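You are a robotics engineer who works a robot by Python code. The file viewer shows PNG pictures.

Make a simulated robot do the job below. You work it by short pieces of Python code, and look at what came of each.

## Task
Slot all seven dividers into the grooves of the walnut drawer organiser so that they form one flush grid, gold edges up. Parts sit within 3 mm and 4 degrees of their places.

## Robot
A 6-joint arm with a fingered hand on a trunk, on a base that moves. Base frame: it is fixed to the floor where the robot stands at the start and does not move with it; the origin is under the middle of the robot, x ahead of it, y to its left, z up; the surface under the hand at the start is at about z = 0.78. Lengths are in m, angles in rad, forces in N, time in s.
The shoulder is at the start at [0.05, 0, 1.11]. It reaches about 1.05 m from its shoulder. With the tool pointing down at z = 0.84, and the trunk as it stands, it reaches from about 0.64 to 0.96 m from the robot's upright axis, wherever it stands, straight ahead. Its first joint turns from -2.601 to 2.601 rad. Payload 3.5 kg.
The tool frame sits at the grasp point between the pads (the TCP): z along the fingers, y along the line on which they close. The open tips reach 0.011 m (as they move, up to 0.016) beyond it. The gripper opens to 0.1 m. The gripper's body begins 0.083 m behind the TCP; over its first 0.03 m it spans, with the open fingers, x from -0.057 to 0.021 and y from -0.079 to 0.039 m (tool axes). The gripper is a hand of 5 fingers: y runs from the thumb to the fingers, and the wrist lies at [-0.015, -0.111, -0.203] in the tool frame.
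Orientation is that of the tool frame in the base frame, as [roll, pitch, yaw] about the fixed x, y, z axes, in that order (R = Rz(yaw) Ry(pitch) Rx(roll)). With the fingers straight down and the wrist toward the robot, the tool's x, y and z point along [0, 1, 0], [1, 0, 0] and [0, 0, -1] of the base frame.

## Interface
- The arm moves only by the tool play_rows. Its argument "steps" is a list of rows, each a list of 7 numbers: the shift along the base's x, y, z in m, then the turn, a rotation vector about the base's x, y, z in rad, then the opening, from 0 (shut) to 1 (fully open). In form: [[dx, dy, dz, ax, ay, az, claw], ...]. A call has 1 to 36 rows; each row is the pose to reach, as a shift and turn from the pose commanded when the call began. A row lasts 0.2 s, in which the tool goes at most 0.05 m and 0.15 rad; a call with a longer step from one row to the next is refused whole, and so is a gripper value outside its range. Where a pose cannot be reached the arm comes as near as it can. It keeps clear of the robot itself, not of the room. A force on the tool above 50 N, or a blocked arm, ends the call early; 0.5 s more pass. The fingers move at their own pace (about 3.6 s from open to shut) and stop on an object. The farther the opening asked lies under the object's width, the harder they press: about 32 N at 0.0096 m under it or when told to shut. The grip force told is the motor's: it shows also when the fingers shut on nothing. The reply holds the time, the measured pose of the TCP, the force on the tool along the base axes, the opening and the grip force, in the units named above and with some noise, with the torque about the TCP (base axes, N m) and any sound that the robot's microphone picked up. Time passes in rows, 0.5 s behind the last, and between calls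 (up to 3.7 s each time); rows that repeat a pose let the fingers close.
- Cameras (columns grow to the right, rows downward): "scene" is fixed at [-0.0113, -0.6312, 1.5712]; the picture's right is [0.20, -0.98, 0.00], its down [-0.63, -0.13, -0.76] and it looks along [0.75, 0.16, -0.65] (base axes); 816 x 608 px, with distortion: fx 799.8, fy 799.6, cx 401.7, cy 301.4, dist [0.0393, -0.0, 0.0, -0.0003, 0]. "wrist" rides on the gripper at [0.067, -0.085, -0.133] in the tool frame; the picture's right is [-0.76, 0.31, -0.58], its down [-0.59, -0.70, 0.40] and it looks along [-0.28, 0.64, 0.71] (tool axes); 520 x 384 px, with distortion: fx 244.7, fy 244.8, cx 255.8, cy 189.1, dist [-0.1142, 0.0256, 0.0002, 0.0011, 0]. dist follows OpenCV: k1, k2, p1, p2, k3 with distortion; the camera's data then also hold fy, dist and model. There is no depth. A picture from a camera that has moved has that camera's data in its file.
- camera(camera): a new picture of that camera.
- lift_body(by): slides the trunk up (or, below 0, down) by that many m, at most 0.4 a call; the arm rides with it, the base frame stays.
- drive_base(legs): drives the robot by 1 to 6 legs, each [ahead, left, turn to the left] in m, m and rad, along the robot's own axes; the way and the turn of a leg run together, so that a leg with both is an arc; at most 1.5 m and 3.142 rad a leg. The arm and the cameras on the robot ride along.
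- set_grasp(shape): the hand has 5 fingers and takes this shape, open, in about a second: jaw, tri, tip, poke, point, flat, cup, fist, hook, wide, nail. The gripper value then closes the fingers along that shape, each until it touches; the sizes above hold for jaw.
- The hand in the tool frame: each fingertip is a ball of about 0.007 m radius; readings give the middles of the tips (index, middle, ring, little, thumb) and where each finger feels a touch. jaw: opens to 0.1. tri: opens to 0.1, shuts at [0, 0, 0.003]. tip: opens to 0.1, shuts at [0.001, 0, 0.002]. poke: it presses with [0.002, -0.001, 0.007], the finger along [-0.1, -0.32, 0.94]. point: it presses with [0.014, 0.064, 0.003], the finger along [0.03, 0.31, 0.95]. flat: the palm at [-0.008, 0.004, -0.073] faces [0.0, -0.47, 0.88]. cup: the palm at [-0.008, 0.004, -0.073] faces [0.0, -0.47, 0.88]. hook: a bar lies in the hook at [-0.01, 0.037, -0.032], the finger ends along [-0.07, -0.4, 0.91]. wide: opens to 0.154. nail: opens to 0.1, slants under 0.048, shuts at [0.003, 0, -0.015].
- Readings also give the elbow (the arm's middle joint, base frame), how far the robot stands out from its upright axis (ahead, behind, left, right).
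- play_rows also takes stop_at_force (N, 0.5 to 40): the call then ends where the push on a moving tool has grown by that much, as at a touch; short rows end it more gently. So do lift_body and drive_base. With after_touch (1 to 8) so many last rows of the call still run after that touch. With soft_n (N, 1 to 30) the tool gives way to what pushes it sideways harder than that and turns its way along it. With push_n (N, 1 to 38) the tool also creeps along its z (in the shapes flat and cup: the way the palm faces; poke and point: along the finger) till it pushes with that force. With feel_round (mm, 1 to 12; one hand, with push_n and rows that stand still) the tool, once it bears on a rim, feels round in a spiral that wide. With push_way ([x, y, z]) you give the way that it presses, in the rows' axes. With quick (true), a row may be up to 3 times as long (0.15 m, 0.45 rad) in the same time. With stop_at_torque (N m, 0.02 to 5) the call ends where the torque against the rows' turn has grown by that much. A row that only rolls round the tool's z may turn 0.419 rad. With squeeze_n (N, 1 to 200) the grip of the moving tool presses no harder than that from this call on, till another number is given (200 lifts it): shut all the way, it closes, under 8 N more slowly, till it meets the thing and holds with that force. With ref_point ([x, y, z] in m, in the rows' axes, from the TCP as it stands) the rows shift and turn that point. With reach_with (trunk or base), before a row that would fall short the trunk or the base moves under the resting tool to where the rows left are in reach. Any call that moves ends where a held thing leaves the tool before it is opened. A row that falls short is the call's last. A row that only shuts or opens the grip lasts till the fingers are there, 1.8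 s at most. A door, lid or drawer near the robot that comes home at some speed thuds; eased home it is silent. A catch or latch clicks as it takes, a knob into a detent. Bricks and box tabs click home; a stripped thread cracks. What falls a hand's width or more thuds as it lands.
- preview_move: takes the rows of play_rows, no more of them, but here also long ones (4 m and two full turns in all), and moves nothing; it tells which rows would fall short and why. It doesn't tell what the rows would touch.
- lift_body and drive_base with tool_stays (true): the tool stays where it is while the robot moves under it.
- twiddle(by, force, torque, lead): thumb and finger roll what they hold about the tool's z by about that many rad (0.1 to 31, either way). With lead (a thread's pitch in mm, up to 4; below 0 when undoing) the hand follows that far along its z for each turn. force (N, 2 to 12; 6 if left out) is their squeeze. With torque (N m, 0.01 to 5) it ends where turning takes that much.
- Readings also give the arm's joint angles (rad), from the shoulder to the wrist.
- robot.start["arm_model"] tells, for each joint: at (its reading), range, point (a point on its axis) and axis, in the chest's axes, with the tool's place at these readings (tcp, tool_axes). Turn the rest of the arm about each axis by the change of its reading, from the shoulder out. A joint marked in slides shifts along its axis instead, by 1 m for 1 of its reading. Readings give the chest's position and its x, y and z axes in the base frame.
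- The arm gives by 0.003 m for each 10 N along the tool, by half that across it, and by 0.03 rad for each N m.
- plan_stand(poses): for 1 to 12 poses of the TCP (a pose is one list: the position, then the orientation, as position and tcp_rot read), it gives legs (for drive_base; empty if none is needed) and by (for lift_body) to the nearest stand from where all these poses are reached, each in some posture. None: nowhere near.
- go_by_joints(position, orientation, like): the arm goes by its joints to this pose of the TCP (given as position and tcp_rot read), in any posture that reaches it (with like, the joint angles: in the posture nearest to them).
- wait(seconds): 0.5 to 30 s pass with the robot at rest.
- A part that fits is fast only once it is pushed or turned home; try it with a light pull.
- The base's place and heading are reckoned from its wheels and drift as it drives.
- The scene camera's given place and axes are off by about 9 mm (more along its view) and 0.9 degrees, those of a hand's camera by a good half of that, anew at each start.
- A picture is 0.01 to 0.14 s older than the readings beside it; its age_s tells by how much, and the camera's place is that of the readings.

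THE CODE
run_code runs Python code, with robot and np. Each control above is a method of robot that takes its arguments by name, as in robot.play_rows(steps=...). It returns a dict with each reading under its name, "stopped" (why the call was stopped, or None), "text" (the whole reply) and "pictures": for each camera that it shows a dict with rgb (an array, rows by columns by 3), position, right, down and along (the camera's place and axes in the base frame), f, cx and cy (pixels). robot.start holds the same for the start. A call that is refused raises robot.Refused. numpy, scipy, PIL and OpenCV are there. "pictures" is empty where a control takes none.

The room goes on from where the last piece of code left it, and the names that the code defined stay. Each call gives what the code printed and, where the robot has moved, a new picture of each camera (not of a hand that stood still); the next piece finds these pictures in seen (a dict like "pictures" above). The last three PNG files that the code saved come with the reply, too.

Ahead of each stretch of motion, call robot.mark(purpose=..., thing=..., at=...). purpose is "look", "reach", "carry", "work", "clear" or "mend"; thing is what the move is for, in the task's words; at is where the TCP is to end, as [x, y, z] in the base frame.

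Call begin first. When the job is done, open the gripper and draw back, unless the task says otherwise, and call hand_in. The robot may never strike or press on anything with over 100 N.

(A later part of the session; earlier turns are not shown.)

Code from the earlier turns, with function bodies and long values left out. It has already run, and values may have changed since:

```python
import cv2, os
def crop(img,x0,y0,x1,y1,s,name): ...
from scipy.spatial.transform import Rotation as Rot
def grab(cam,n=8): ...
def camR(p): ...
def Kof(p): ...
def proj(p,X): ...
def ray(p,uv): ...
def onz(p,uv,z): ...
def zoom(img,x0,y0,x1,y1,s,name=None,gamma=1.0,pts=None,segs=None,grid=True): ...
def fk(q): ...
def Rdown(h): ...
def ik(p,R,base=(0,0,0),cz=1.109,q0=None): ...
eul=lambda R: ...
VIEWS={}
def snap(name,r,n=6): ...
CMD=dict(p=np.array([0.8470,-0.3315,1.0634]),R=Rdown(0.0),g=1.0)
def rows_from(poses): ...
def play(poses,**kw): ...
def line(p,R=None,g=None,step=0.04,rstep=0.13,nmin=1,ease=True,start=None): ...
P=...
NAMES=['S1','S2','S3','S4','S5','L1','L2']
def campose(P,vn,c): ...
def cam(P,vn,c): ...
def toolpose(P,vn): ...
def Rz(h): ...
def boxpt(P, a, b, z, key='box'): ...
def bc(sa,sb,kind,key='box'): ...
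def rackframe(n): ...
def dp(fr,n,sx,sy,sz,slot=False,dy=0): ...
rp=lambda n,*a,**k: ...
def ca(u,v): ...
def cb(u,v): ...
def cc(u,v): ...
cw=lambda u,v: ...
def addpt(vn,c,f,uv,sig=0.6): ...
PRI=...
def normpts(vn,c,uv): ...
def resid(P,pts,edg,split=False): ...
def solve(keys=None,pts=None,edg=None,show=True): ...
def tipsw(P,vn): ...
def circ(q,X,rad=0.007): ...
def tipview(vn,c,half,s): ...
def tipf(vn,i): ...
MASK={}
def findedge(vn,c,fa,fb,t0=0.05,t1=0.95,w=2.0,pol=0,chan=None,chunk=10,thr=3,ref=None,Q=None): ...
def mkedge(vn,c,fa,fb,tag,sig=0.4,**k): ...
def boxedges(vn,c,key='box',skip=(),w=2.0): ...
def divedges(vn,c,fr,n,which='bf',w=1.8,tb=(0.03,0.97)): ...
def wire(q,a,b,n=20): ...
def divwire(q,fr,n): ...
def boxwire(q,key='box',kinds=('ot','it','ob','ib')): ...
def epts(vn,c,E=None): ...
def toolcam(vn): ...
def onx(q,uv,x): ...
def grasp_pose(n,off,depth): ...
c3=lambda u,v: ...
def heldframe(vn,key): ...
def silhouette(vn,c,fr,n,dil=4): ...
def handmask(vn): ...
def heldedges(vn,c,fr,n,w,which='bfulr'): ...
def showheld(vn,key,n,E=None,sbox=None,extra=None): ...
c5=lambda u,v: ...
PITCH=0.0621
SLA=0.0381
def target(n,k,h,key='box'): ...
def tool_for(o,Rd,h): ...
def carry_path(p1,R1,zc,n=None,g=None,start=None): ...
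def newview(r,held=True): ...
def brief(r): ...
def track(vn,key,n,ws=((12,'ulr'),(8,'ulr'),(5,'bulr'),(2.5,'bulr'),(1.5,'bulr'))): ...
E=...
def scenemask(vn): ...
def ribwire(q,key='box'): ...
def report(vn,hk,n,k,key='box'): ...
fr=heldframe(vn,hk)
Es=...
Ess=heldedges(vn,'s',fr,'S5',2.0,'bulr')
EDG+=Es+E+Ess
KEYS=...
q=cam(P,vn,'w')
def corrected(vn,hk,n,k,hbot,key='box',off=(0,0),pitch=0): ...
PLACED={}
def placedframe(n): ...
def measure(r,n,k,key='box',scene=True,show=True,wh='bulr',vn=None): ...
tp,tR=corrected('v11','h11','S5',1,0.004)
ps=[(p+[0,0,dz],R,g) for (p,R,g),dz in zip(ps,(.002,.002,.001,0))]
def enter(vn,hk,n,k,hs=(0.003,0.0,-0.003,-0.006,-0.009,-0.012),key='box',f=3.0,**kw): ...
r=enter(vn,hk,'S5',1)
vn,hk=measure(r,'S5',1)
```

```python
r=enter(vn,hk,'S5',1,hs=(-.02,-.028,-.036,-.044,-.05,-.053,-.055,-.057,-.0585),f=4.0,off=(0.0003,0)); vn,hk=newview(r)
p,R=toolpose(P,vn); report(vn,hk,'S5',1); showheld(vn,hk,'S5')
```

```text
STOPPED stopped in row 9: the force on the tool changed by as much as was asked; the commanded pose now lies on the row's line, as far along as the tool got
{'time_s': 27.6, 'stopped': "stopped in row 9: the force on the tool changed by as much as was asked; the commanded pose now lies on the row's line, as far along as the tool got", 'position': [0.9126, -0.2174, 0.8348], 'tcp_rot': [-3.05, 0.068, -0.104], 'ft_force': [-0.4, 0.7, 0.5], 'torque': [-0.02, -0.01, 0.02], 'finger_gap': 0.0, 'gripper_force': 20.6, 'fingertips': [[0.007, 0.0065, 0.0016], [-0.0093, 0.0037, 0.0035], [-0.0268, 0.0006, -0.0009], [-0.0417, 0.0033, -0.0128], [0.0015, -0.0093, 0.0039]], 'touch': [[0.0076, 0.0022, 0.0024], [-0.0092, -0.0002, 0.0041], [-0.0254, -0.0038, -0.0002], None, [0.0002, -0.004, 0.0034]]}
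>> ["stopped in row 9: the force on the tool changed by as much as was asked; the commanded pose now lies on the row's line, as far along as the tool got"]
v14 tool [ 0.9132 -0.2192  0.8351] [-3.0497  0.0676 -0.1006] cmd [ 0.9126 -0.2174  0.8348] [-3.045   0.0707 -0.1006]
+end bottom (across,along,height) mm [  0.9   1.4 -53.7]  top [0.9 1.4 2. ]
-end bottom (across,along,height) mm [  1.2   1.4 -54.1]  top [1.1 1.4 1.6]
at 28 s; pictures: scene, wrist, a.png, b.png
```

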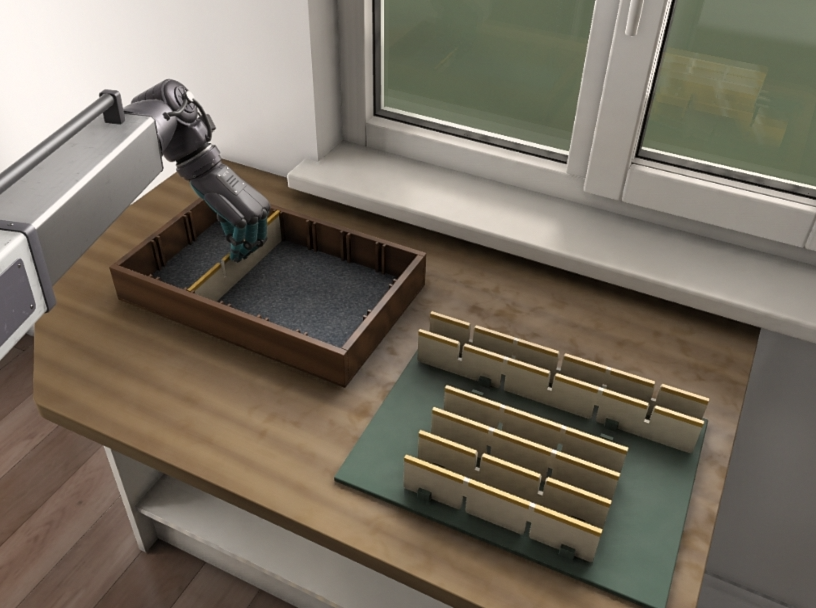

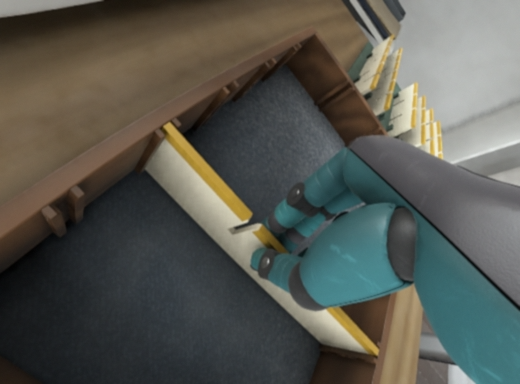

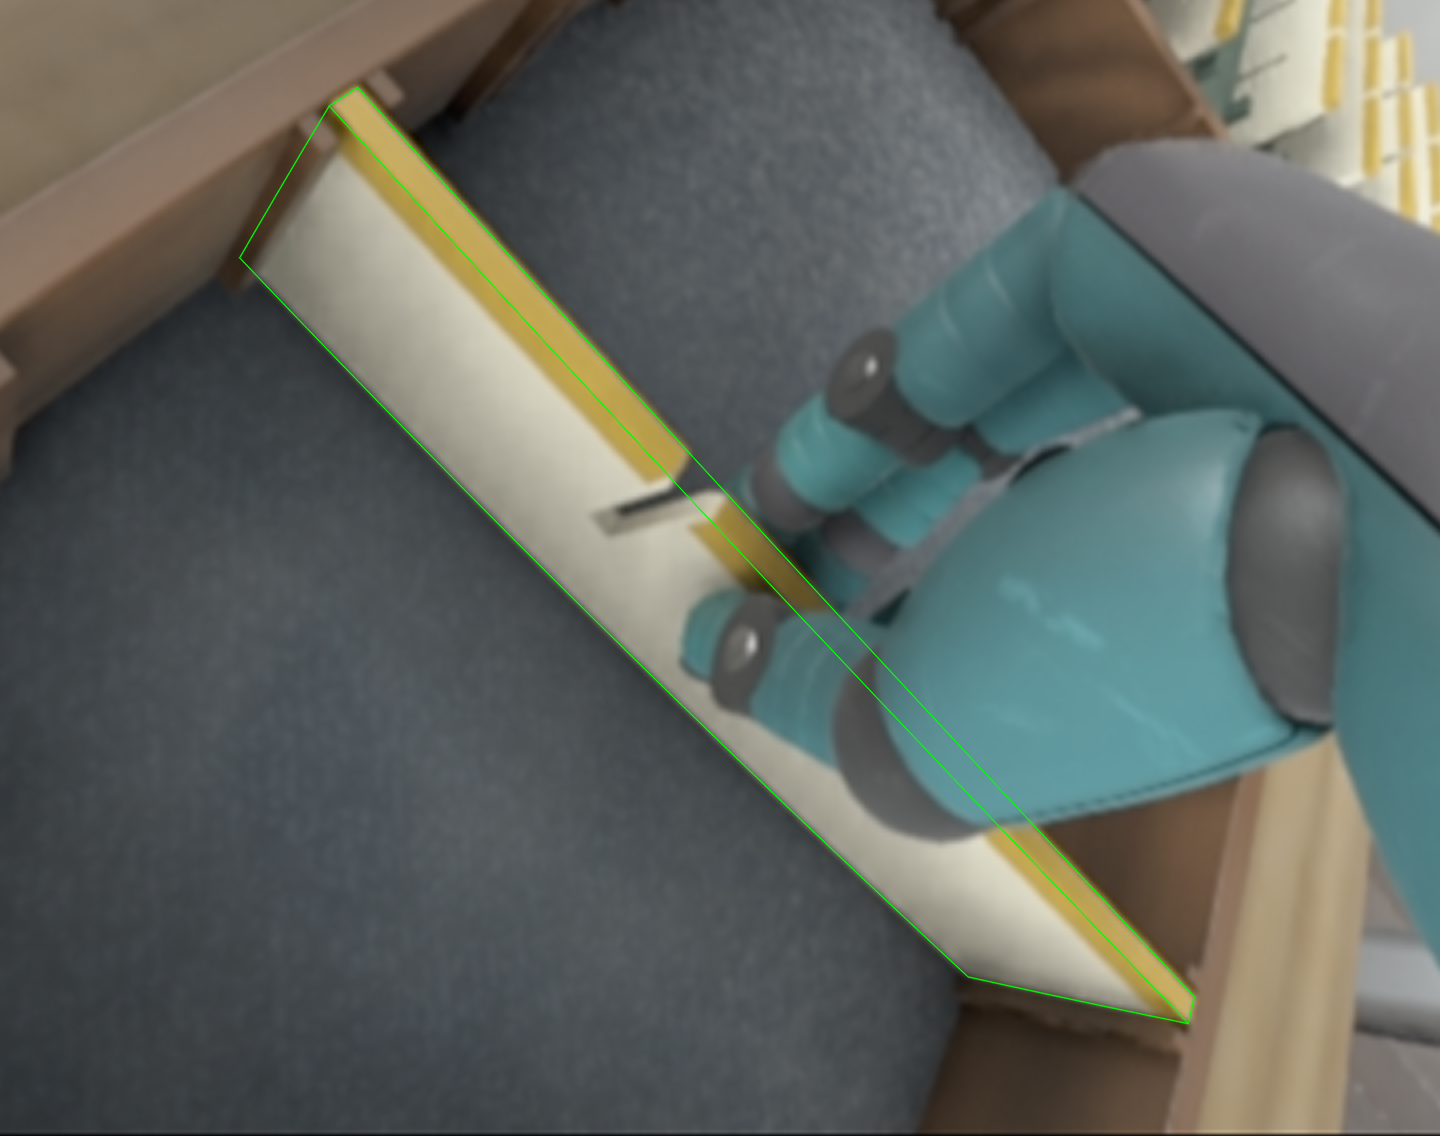

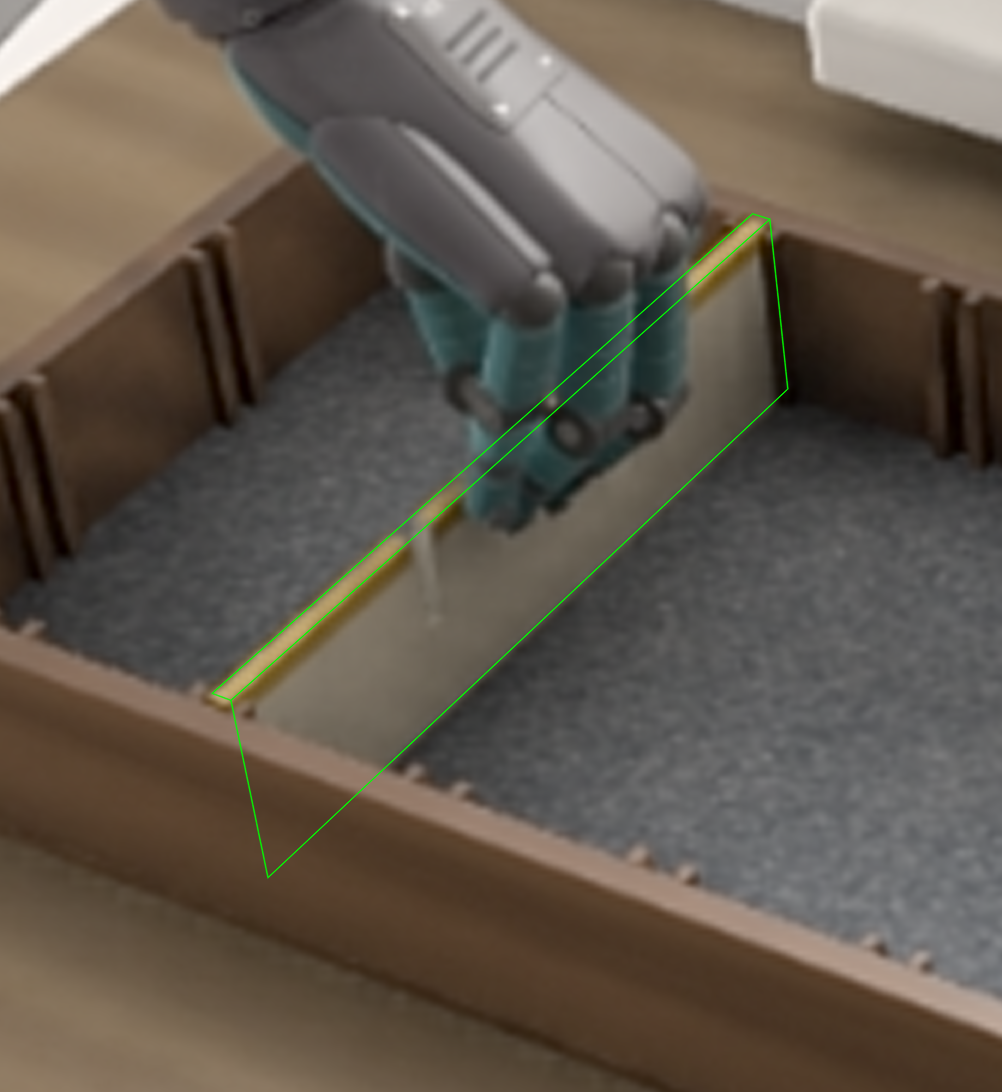

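```python
PLACED['S5']=1
CMD['p']=np.array([0.9121,-0.2157,0.8350])
def release(g=0.18,up=0.06,thing='divider'):
    robot.mark(purpose='clear',thing=thing,at=list(CMD['p']+[0,0,up]))
    ps=[(CMD['p'].copy(),CMD['R'],g)]; ps+=line(CMD['p']+[0,0,up],g=g,nmin=4,start=ps[-1])
    r=play(ps); brief(r); return r
r=release(thing='short divider with slots on top')
r=robot.set_grasp(shape='tri'); brief(r); CMD['g']=1.0
vn,_=newview(r,False)
q=cam(P,vn,'s'); _=zoom(q['rgb'],100,120,440,400,4,'b.png',0.7,None,boxwire(q,kinds=('ot',))+divwire(q,placedframe('S5'),'S5')[:2])
```

```text
{'time_s': 30.1, 'stopped': None, 'position': [0.9114, -0.2171, 0.8943], 'tcp_rot': [-3.05, 0.068, -0.105], 'ft_force': [-0.2, -0.3, 0.2], 'torque': [-0.02, -0.03, 0.02], 'finger_gap': 0.0202, 'gripper_force': 0.0, 'fingertips': [[0.0056, 0.0161, 0.0032], [-0.0101, 0.0155, 0.0033], [-0.028, 0.0163, 0.0014], [-0.0438, 0.0178, -0.0111], [-0.0005, -0.0173, 0.0036]]}
{'time_s': 30.9, 'stopped': None, 'position': [0.9114, -0.2171, 0.8941], 'tcp_rot': [-3.05, 0.07, -0.103], 'ft_force': [-0.5, 0.2, 0.1], 'torque': [0.02, -0.02, 0.02], 'finger_gap': 0.0999, 'gripper_force': 0.2, 'fingertips': [[0.0087, 0.0547, 0.0006], [-0.0088, 0.0557, 0.0044], [-0.0241, -0.0142, -0.0352], [-0.0342, -0.0154, -0.0429], [0.0, -0.0568, 0.0036]]}
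v15 tool [ 0.9133 -0.2182  0.894 ] [-3.0504  0.0673 -0.1011] cmd [ 0.9121 -0.2157  0.895 ] [-3.045   0.0707 -0.1006]
at 31 s; pictures: scene, wrist, b.png
```

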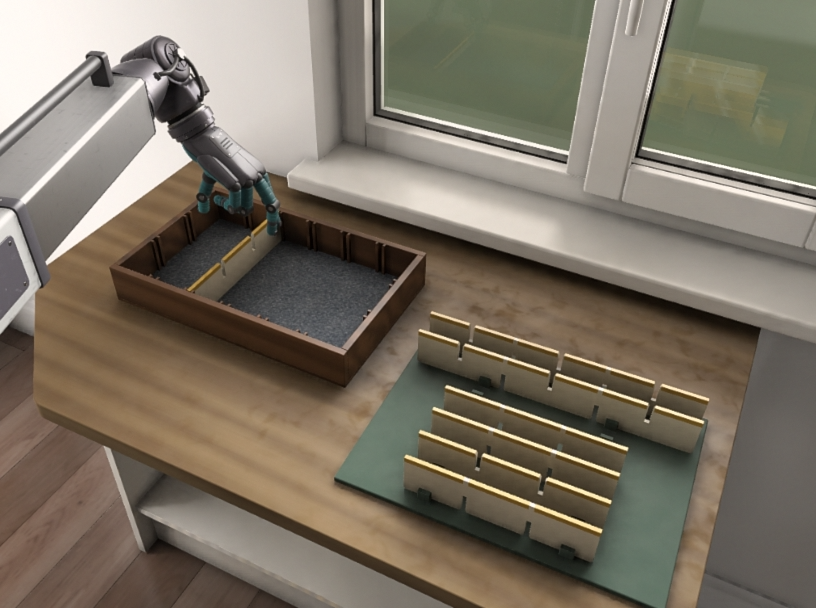

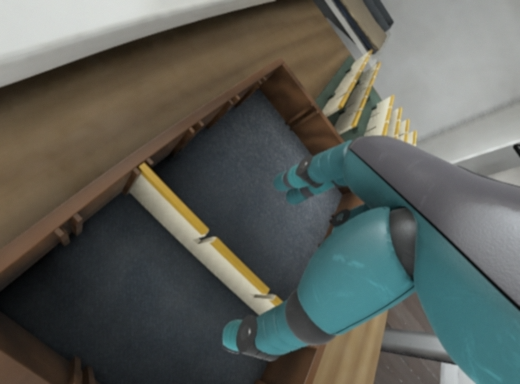

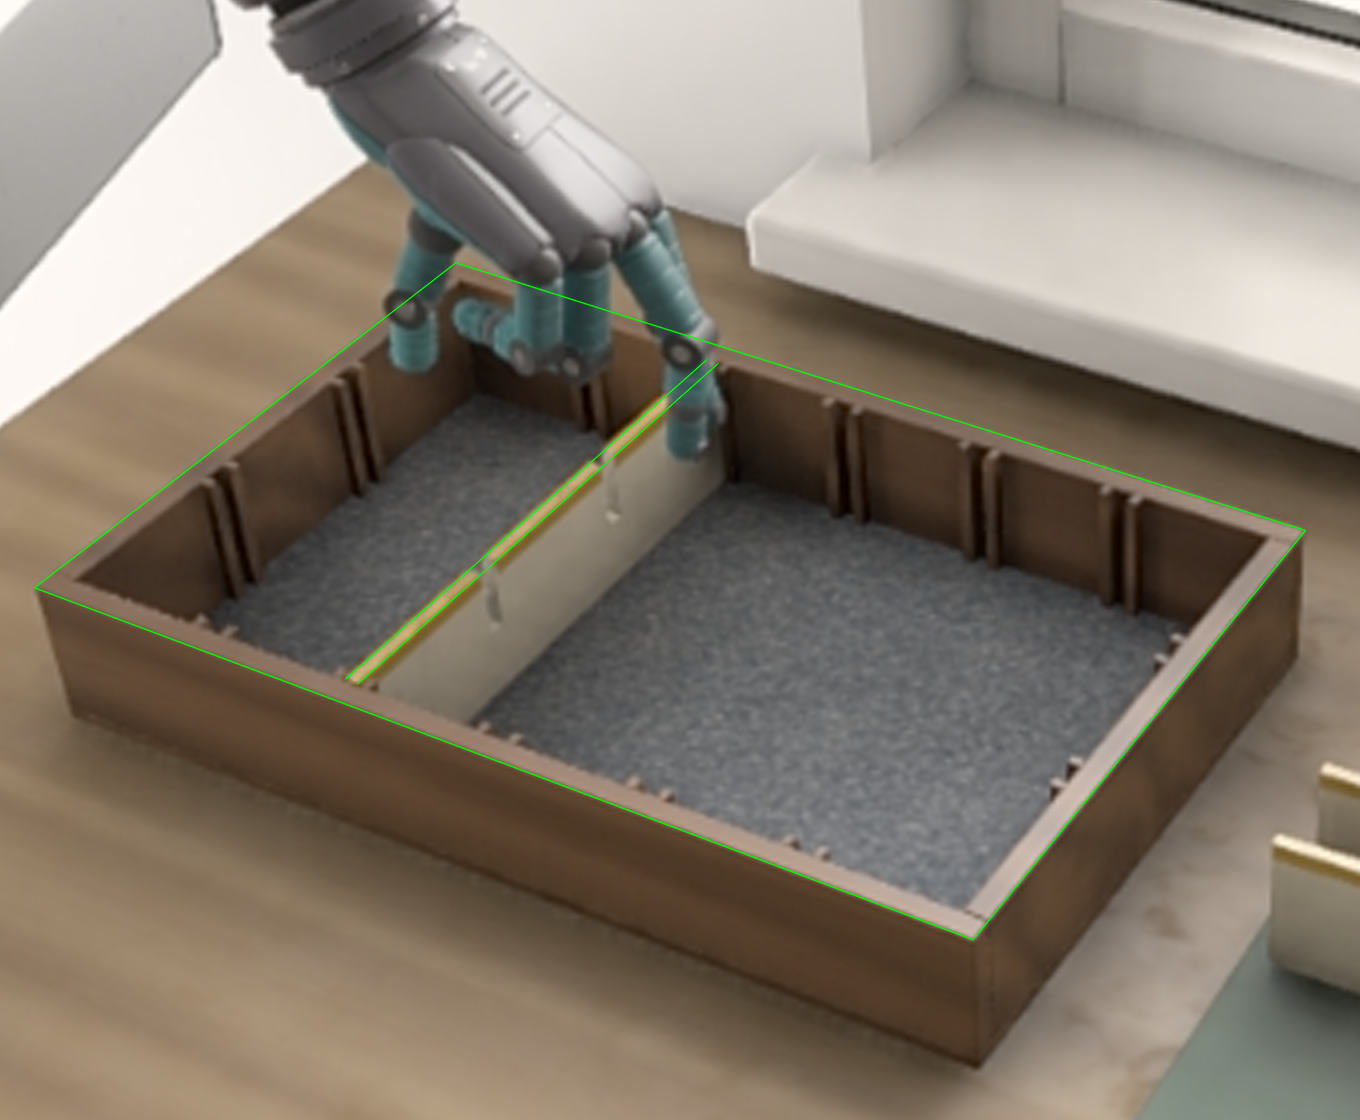

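```python
def toolcam(vn,c='w'):
    q=cam(P,vn,c); p,R=toolpose(P,vn); Rc=camR(q)@R; q.update(position=R.T@(q['position']-p),right=Rc[0],down=Rc[1],along=Rc[2]); return q
q=toolcam('v15','s'); T=np.array(VIEWS['v15']['r']['fingertips'])
_=zoom(q['rgb'],185,155,295,245,12,'a.png',0.7,proj(q,T),[circ(q,X) for X in T])
for x in (-.026,-.030,-.034): print('ring',x,onx(q,[(243,211.3),(244.5,215)],x))
for x in (-.044,-.048,-.052): print('little',x,onx(q,[(230.5,209),(232,213)],x))
for x in (-.018,): print('middle',x,onx(q,[(270,208)],x))
```

```text
ring -0.026 [[-0.026   0.018  -0.0264]
 [-0.026   0.0203 -0.0209]]
ring -0.03 [[-0.03    0.02   -0.0293]
 [-0.03    0.0223 -0.0238]]
ring -0.034 [[-0.034   0.0219 -0.0321]
 [-0.034   0.0242 -0.0266]]
little -0.044 [[-0.044   0.0078 -0.0373]
 [-0.044   0.01   -0.0313]]
little -0.048 [[-0.048   0.0098 -0.0401]
 [-0.048   0.012  -0.0342]]
little -0.052 [[-0.052   0.0118 -0.043 ]
 [-0.052   0.014  -0.0371]]
middle -0.018 [[-0.018   0.0558 -0.0389]]
at 31 s; pictures: a.png
```

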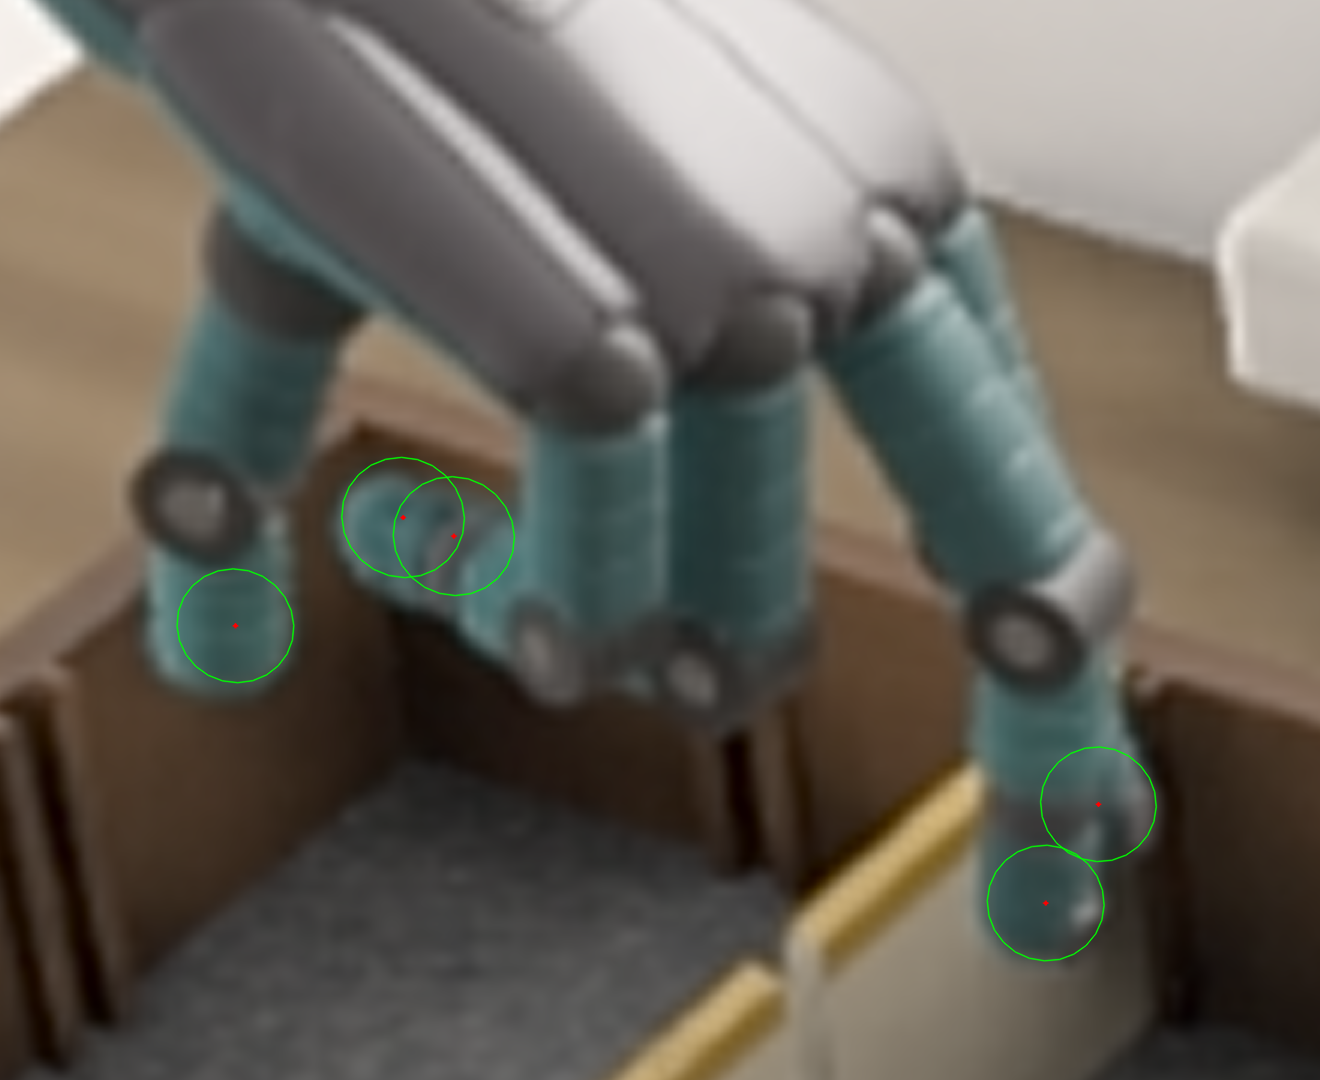

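```python
INRACK=['S1','S2','S3','S4','L1','L2']
def rackfix(vn):
    MASK[vn,'w']=handmask(vn)
    for w in (4,2):
        Es=boxedges(vn,'w',skip=('ib',),w=w)
        for n in INRACK:
            o,R=rackframe(n)(P); d=abs((campose(P,vn,'w')[0]-o)@R[:,0])
            if d>0.02: Es+=divedges(vn,'w',rackframe(n),n,'bf',w=w)
            fr=rackframe(n); Es+=mkedge(vn,'w',dp(fr,n,1,1,0),dp(fr,n,-1,1,0),'tip',.4,pol=1,ref=-R[:,1],chan=[.8,.5,-.5],thr=5,w=w,t0=.25,t1=.75)
        solve(['d'+vn],[],Es,False)
    p,R=toolpose(P,vn); print('rms',np.sqrt(np.mean(resid(P,[],Es)**2)).round(2),'true-cmd',((p-CMD['p'])*1000).round(1),Rot.from_matrix(R@CMD['R'].T).as_rotvec())
    q=cam(P,vn,'w'); zoom(q['rgb'],0,0,440,384,3,'a.png',0.8,epts(vn,'w',Es),sum([divwire(q,rackframe(n),n)[:2] for n in INRACK],[]))
    return p-CMD['p']
def approach(n,off,depth,thing,g=0.15):
    gp,gR=grasp_pose(n,off,depth); robot.mark(purpose='reach',thing=thing,at=list(gp))
    ps=carry_path(gp+[0,0,depth+0.024],gR,0.895,g=g)
    pv=robot.preview_move(steps=rows_from(ps))['text']; assert pv.startswith('every row'),pv
    r=play(ps); brief(r); vn,_=newview(r,False); return gp,gR,rackfix(vn)
gp,gR,err=approach('S2',0.0,0.011,'second short divider with slots on top')
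```

```text
{'time_s': 35.7, 'stopped': None, 'position': [0.5779, -0.6558, 0.8675], 'tcp_rot': [3.14, 0.0, 1.333], 'ft_force': [0.6, 0.4, -0.2], 'torque': [-0.02, -0.03, 0.02], 'finger_gap': 0.013, 'gripper_force': 0.1, 'fingertips': [[0.009, 0.0147, 0.0037], [-0.0089, 0.015, 0.0043], [-0.024, -0.017, -0.0413], [-0.0331, -0.0166, -0.0491], [-0.0006, -0.0164, 0.0034]]}
v16 tool [ 0.5785 -0.6566  0.8676] [ 3.1413 -0.0028  1.3319] cmd [ 0.577  -0.6553  0.8689] [-3.1416 -0.      1.3311]
rms 0.29 true-cmd [ 1.2 -1.6 -1.9] [ 0.0009 -0.0005  0.0009]
at 36 s; pictures: scene, wrist, a.png
```

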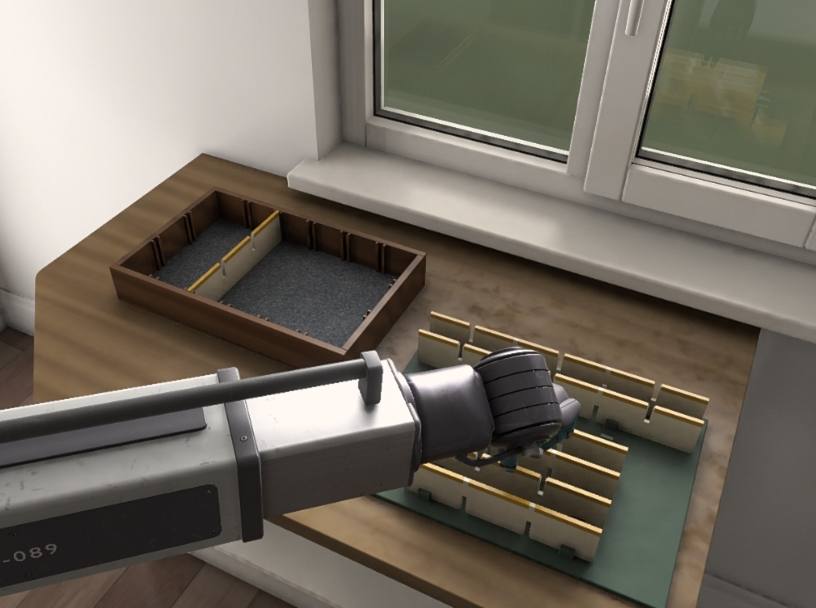

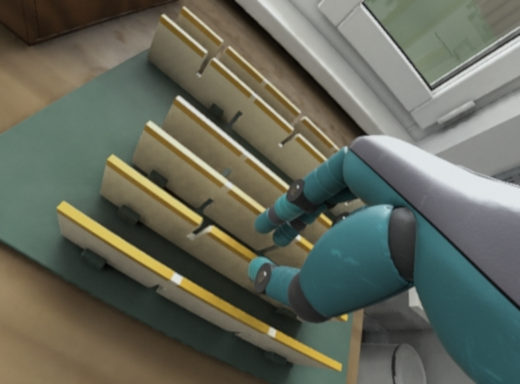

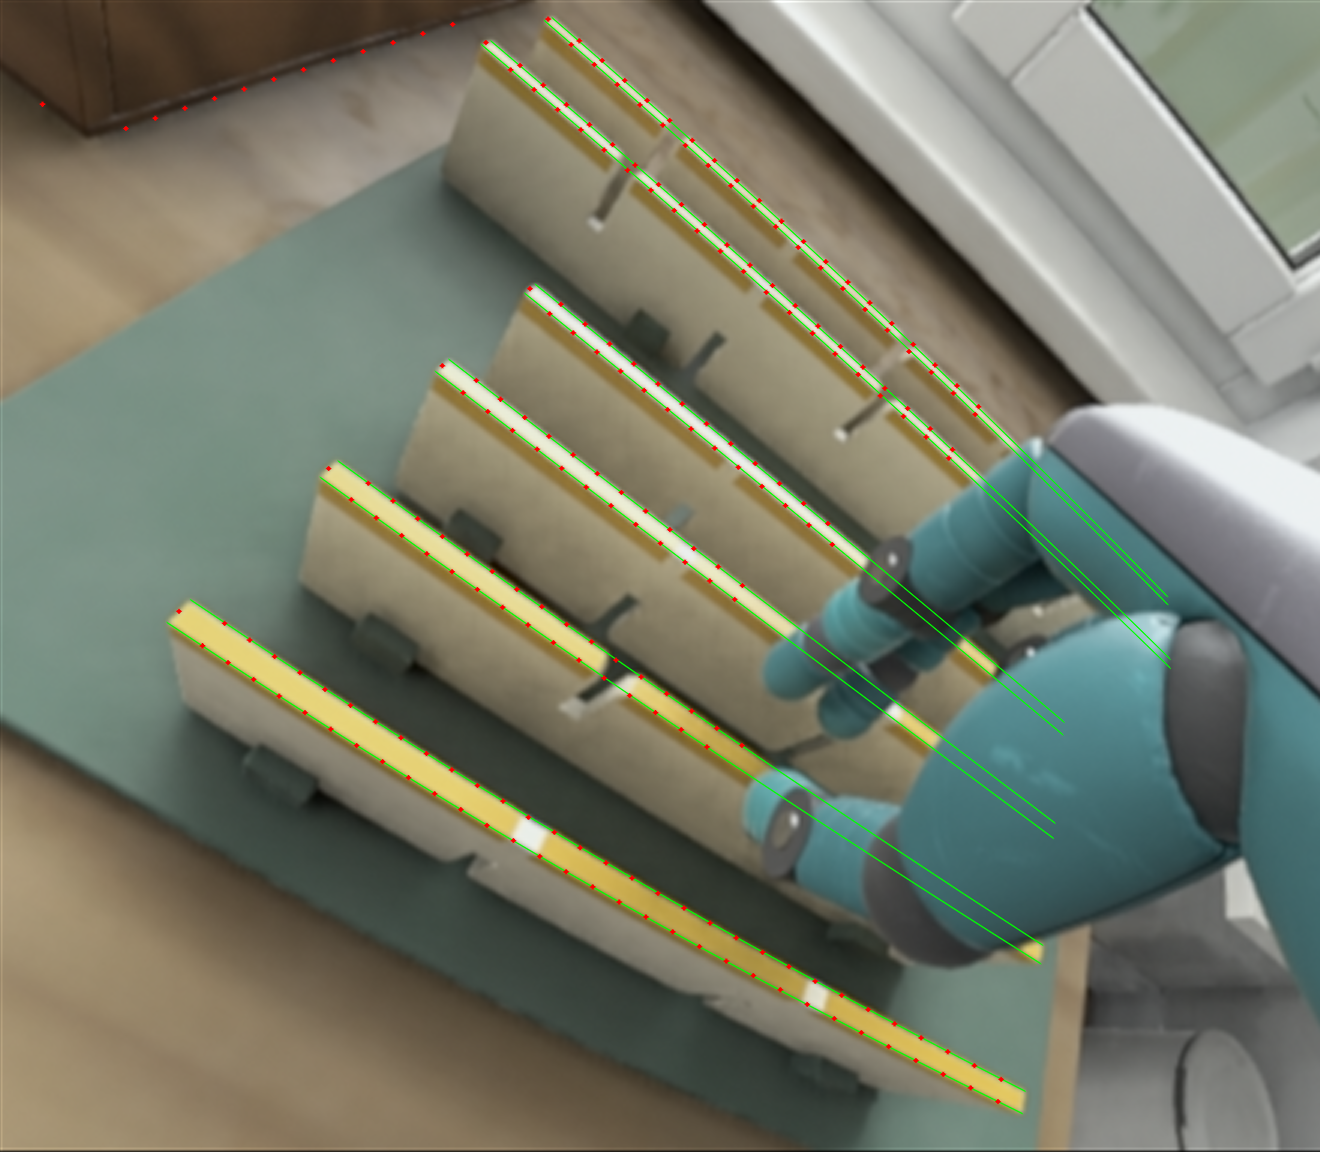

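```python
def pick(n,k,gp,gR,err,thing,off,depth,sq=14,fwd=0.0015):
    global H0
    tgt=gp-err+gR[:,1]*fwd
    r=play(line(tgt,gR,step=0.008,ease=False),stop_at_force=5)
    if r['stopped']: brief(r); raise RuntimeError('touched')
    r=play([(CMD['p'],CMD['R'],0.0)]*2,squeeze_n=sq); brief(r)
    t=r.get('touch'); assert t and t[4] is not None and (t[0] is not None or t[1] is not None),'no grip'
    robot.mark(purpose='carry',thing=thing,at=list(target(n,k,-depth)[0]))
    r=play(line(CMD['p']+[0,0,0.085],nmin=7)); brief(r); INRACK.remove(n)
    H0=np.array([-off,-0.003,-depth+0.001,-0.05,0,0])
    vn,hk=newview(r); E=track(vn,hk,n,ws=((7,'bulr'),(5,'bulr'),(2.5,'bfulr'),(1.5,'bfulr'))); showheld(vn,hk,n,E); return vn,hk
vn,hk=pick('S2',-1,gp,gR,err,'second short divider with slots on top',0.0,0.011)
```

```text
{'time_s': 39.4, 'stopped': None, 'position': [0.5782, -0.656, 0.8346], 'tcp_rot': [3.14, 0.0, 1.335], 'ft_force': [1.6, 0.5, -0.4], 'mean force': [0.22, 0.08, 0.13], 'torque': [0.01, -0.06, 0.09], 'finger_gap': 0.0017, 'gripper_force': 13.8, 'fingertips': [[0.0088, 0.0091, 0.0027], [-0.0122, 0.008, 0.0048], [-0.0228, -0.0199, -0.05], [-0.032, -0.0181, -0.0583], [-0.0009, -0.0075, 0.0019]], 'touch': [[0.0074, 0.0043, 0.0016], [-0.0118, 0.0025, 0.0053], None, None, [-0.0007, -0.0015, 0.0032]]}
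{'time_s': 41.3, 'stopped': None, 'position': [0.5794, -0.6563, 0.9187], 'tcp_rot': [3.14, 0.0, 1.333], 'ft_force': [-0.1, 0.4, -1.1], 'torque': [0.0, 0.02, 0.0], 'finger_gap': 0.002, 'gripper_force': 13.3, 'fingertips': [[0.0084, 0.0102, 0.0034], [-0.0117, 0.004, 0.003], [-0.0226, -0.0203, -0.0545], [-0.0324, -0.0178, -0.0624], [0.0009, -0.0067, 0.003]], 'touch': [[0.0087, 0.0066, 0.003], [-0.0105, 0.0001, 0.0037], None, None, [-0.001, -0.0018, 0.0037]]}
v17 tool [ 0.5781 -0.6559  0.92  ] [-3.1414 -0.0013  1.3331] cmd [ 0.5773 -0.6541  0.9208] [ 3.1416 -0.      1.3311]
h17 [ 0.005  -0.0085 -0.0081 -0.1785  0.0303 -0.017 ] rms 1.01 ['hback', 'hbot', 'hendr', 'hfront']
at 41 s; pictures: scene, wrist, a.png, b.png
```

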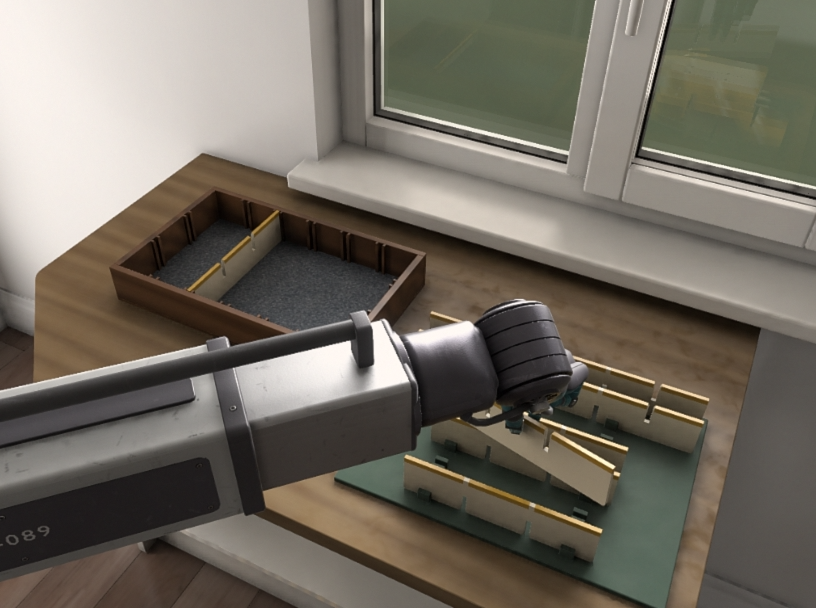

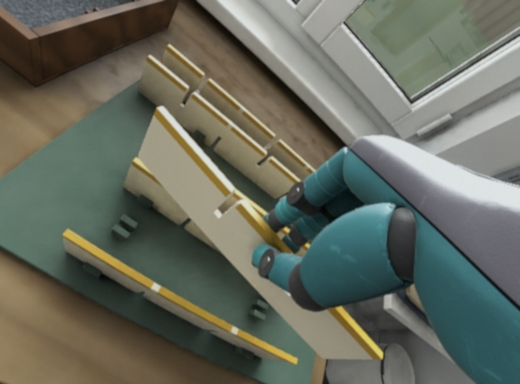

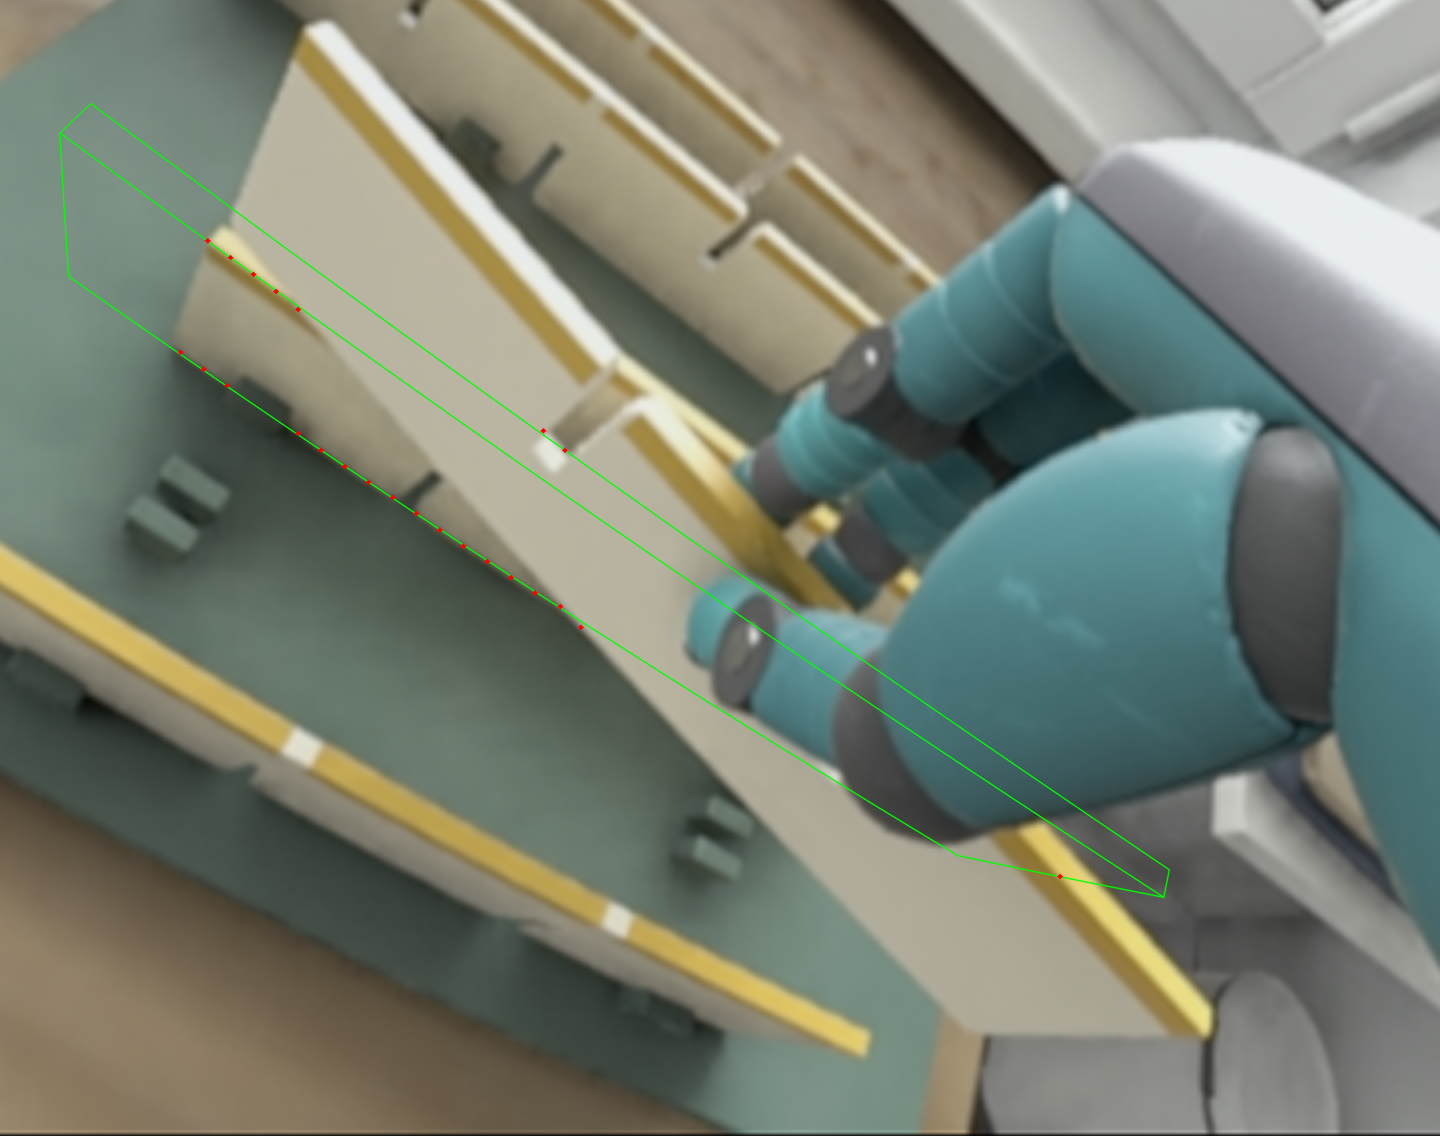

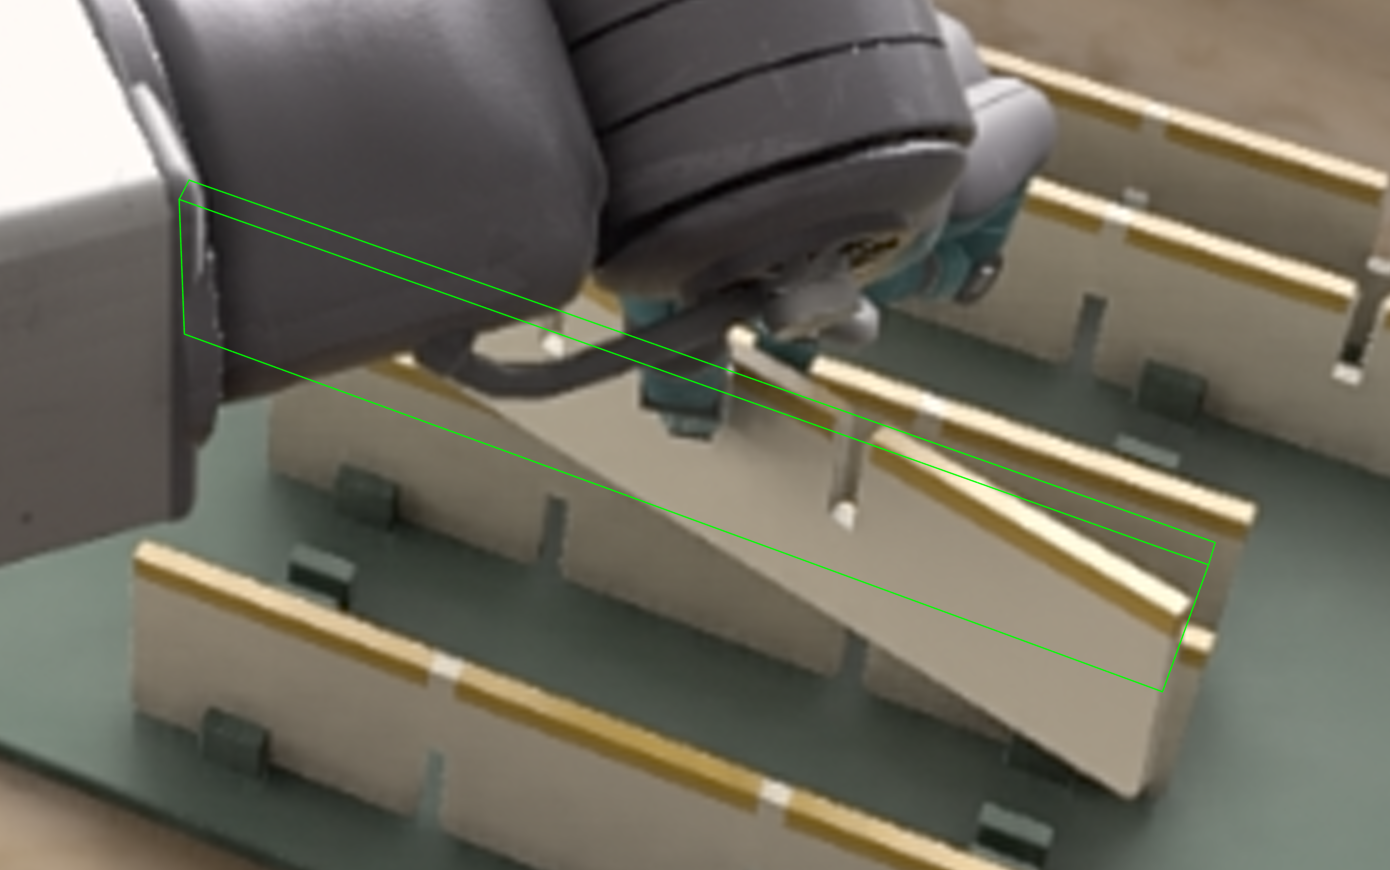

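```python
def manual(vn,hk,n,uvs):
    fr=heldframe(vn,hk)
    pts=[(vn,'w',dp(fr,n,*a),np.array(uv,float),1) for a,uv in zip([(-1,1,0),(-1,1,1),(-1,-1,0),(-1,-1,1)],uvs) if uv is not None]
    PRI[hk]=(P[hk].copy(),np.array([.003,.003,.002,.1,.1,.3])); solve([hk],pts,[],False); del PRI[hk]
manual(vn,hk,'S2',[c5(303,33),c5(228,213),c5(1210,1040),c5(966,1032)])
E=track(vn,hk,'S2',ws=((2.5,'bulr'),(1.5,'bfulr'))); showheld(vn,hk,'S2',E)
q=cam(P,vn,'s'); _=zoom(q['rgb'],390,290,730,590,4,'b.png',0.8,None,sum([divwire(q,rackframe(n),n)[:2] for n in INRACK],[])+divwire(q,heldframe(vn,hk),'S2'))
```

```text
h17 [ 0.0014  0.001  -0.0098  0.0554 -0.0446  0.2929] rms 0.42 ['hback', 'hbot', 'hendl', 'hendr', 'hfront', 'htipl', 'htipr']
at 41 s; pictures: a.png, b.png
```

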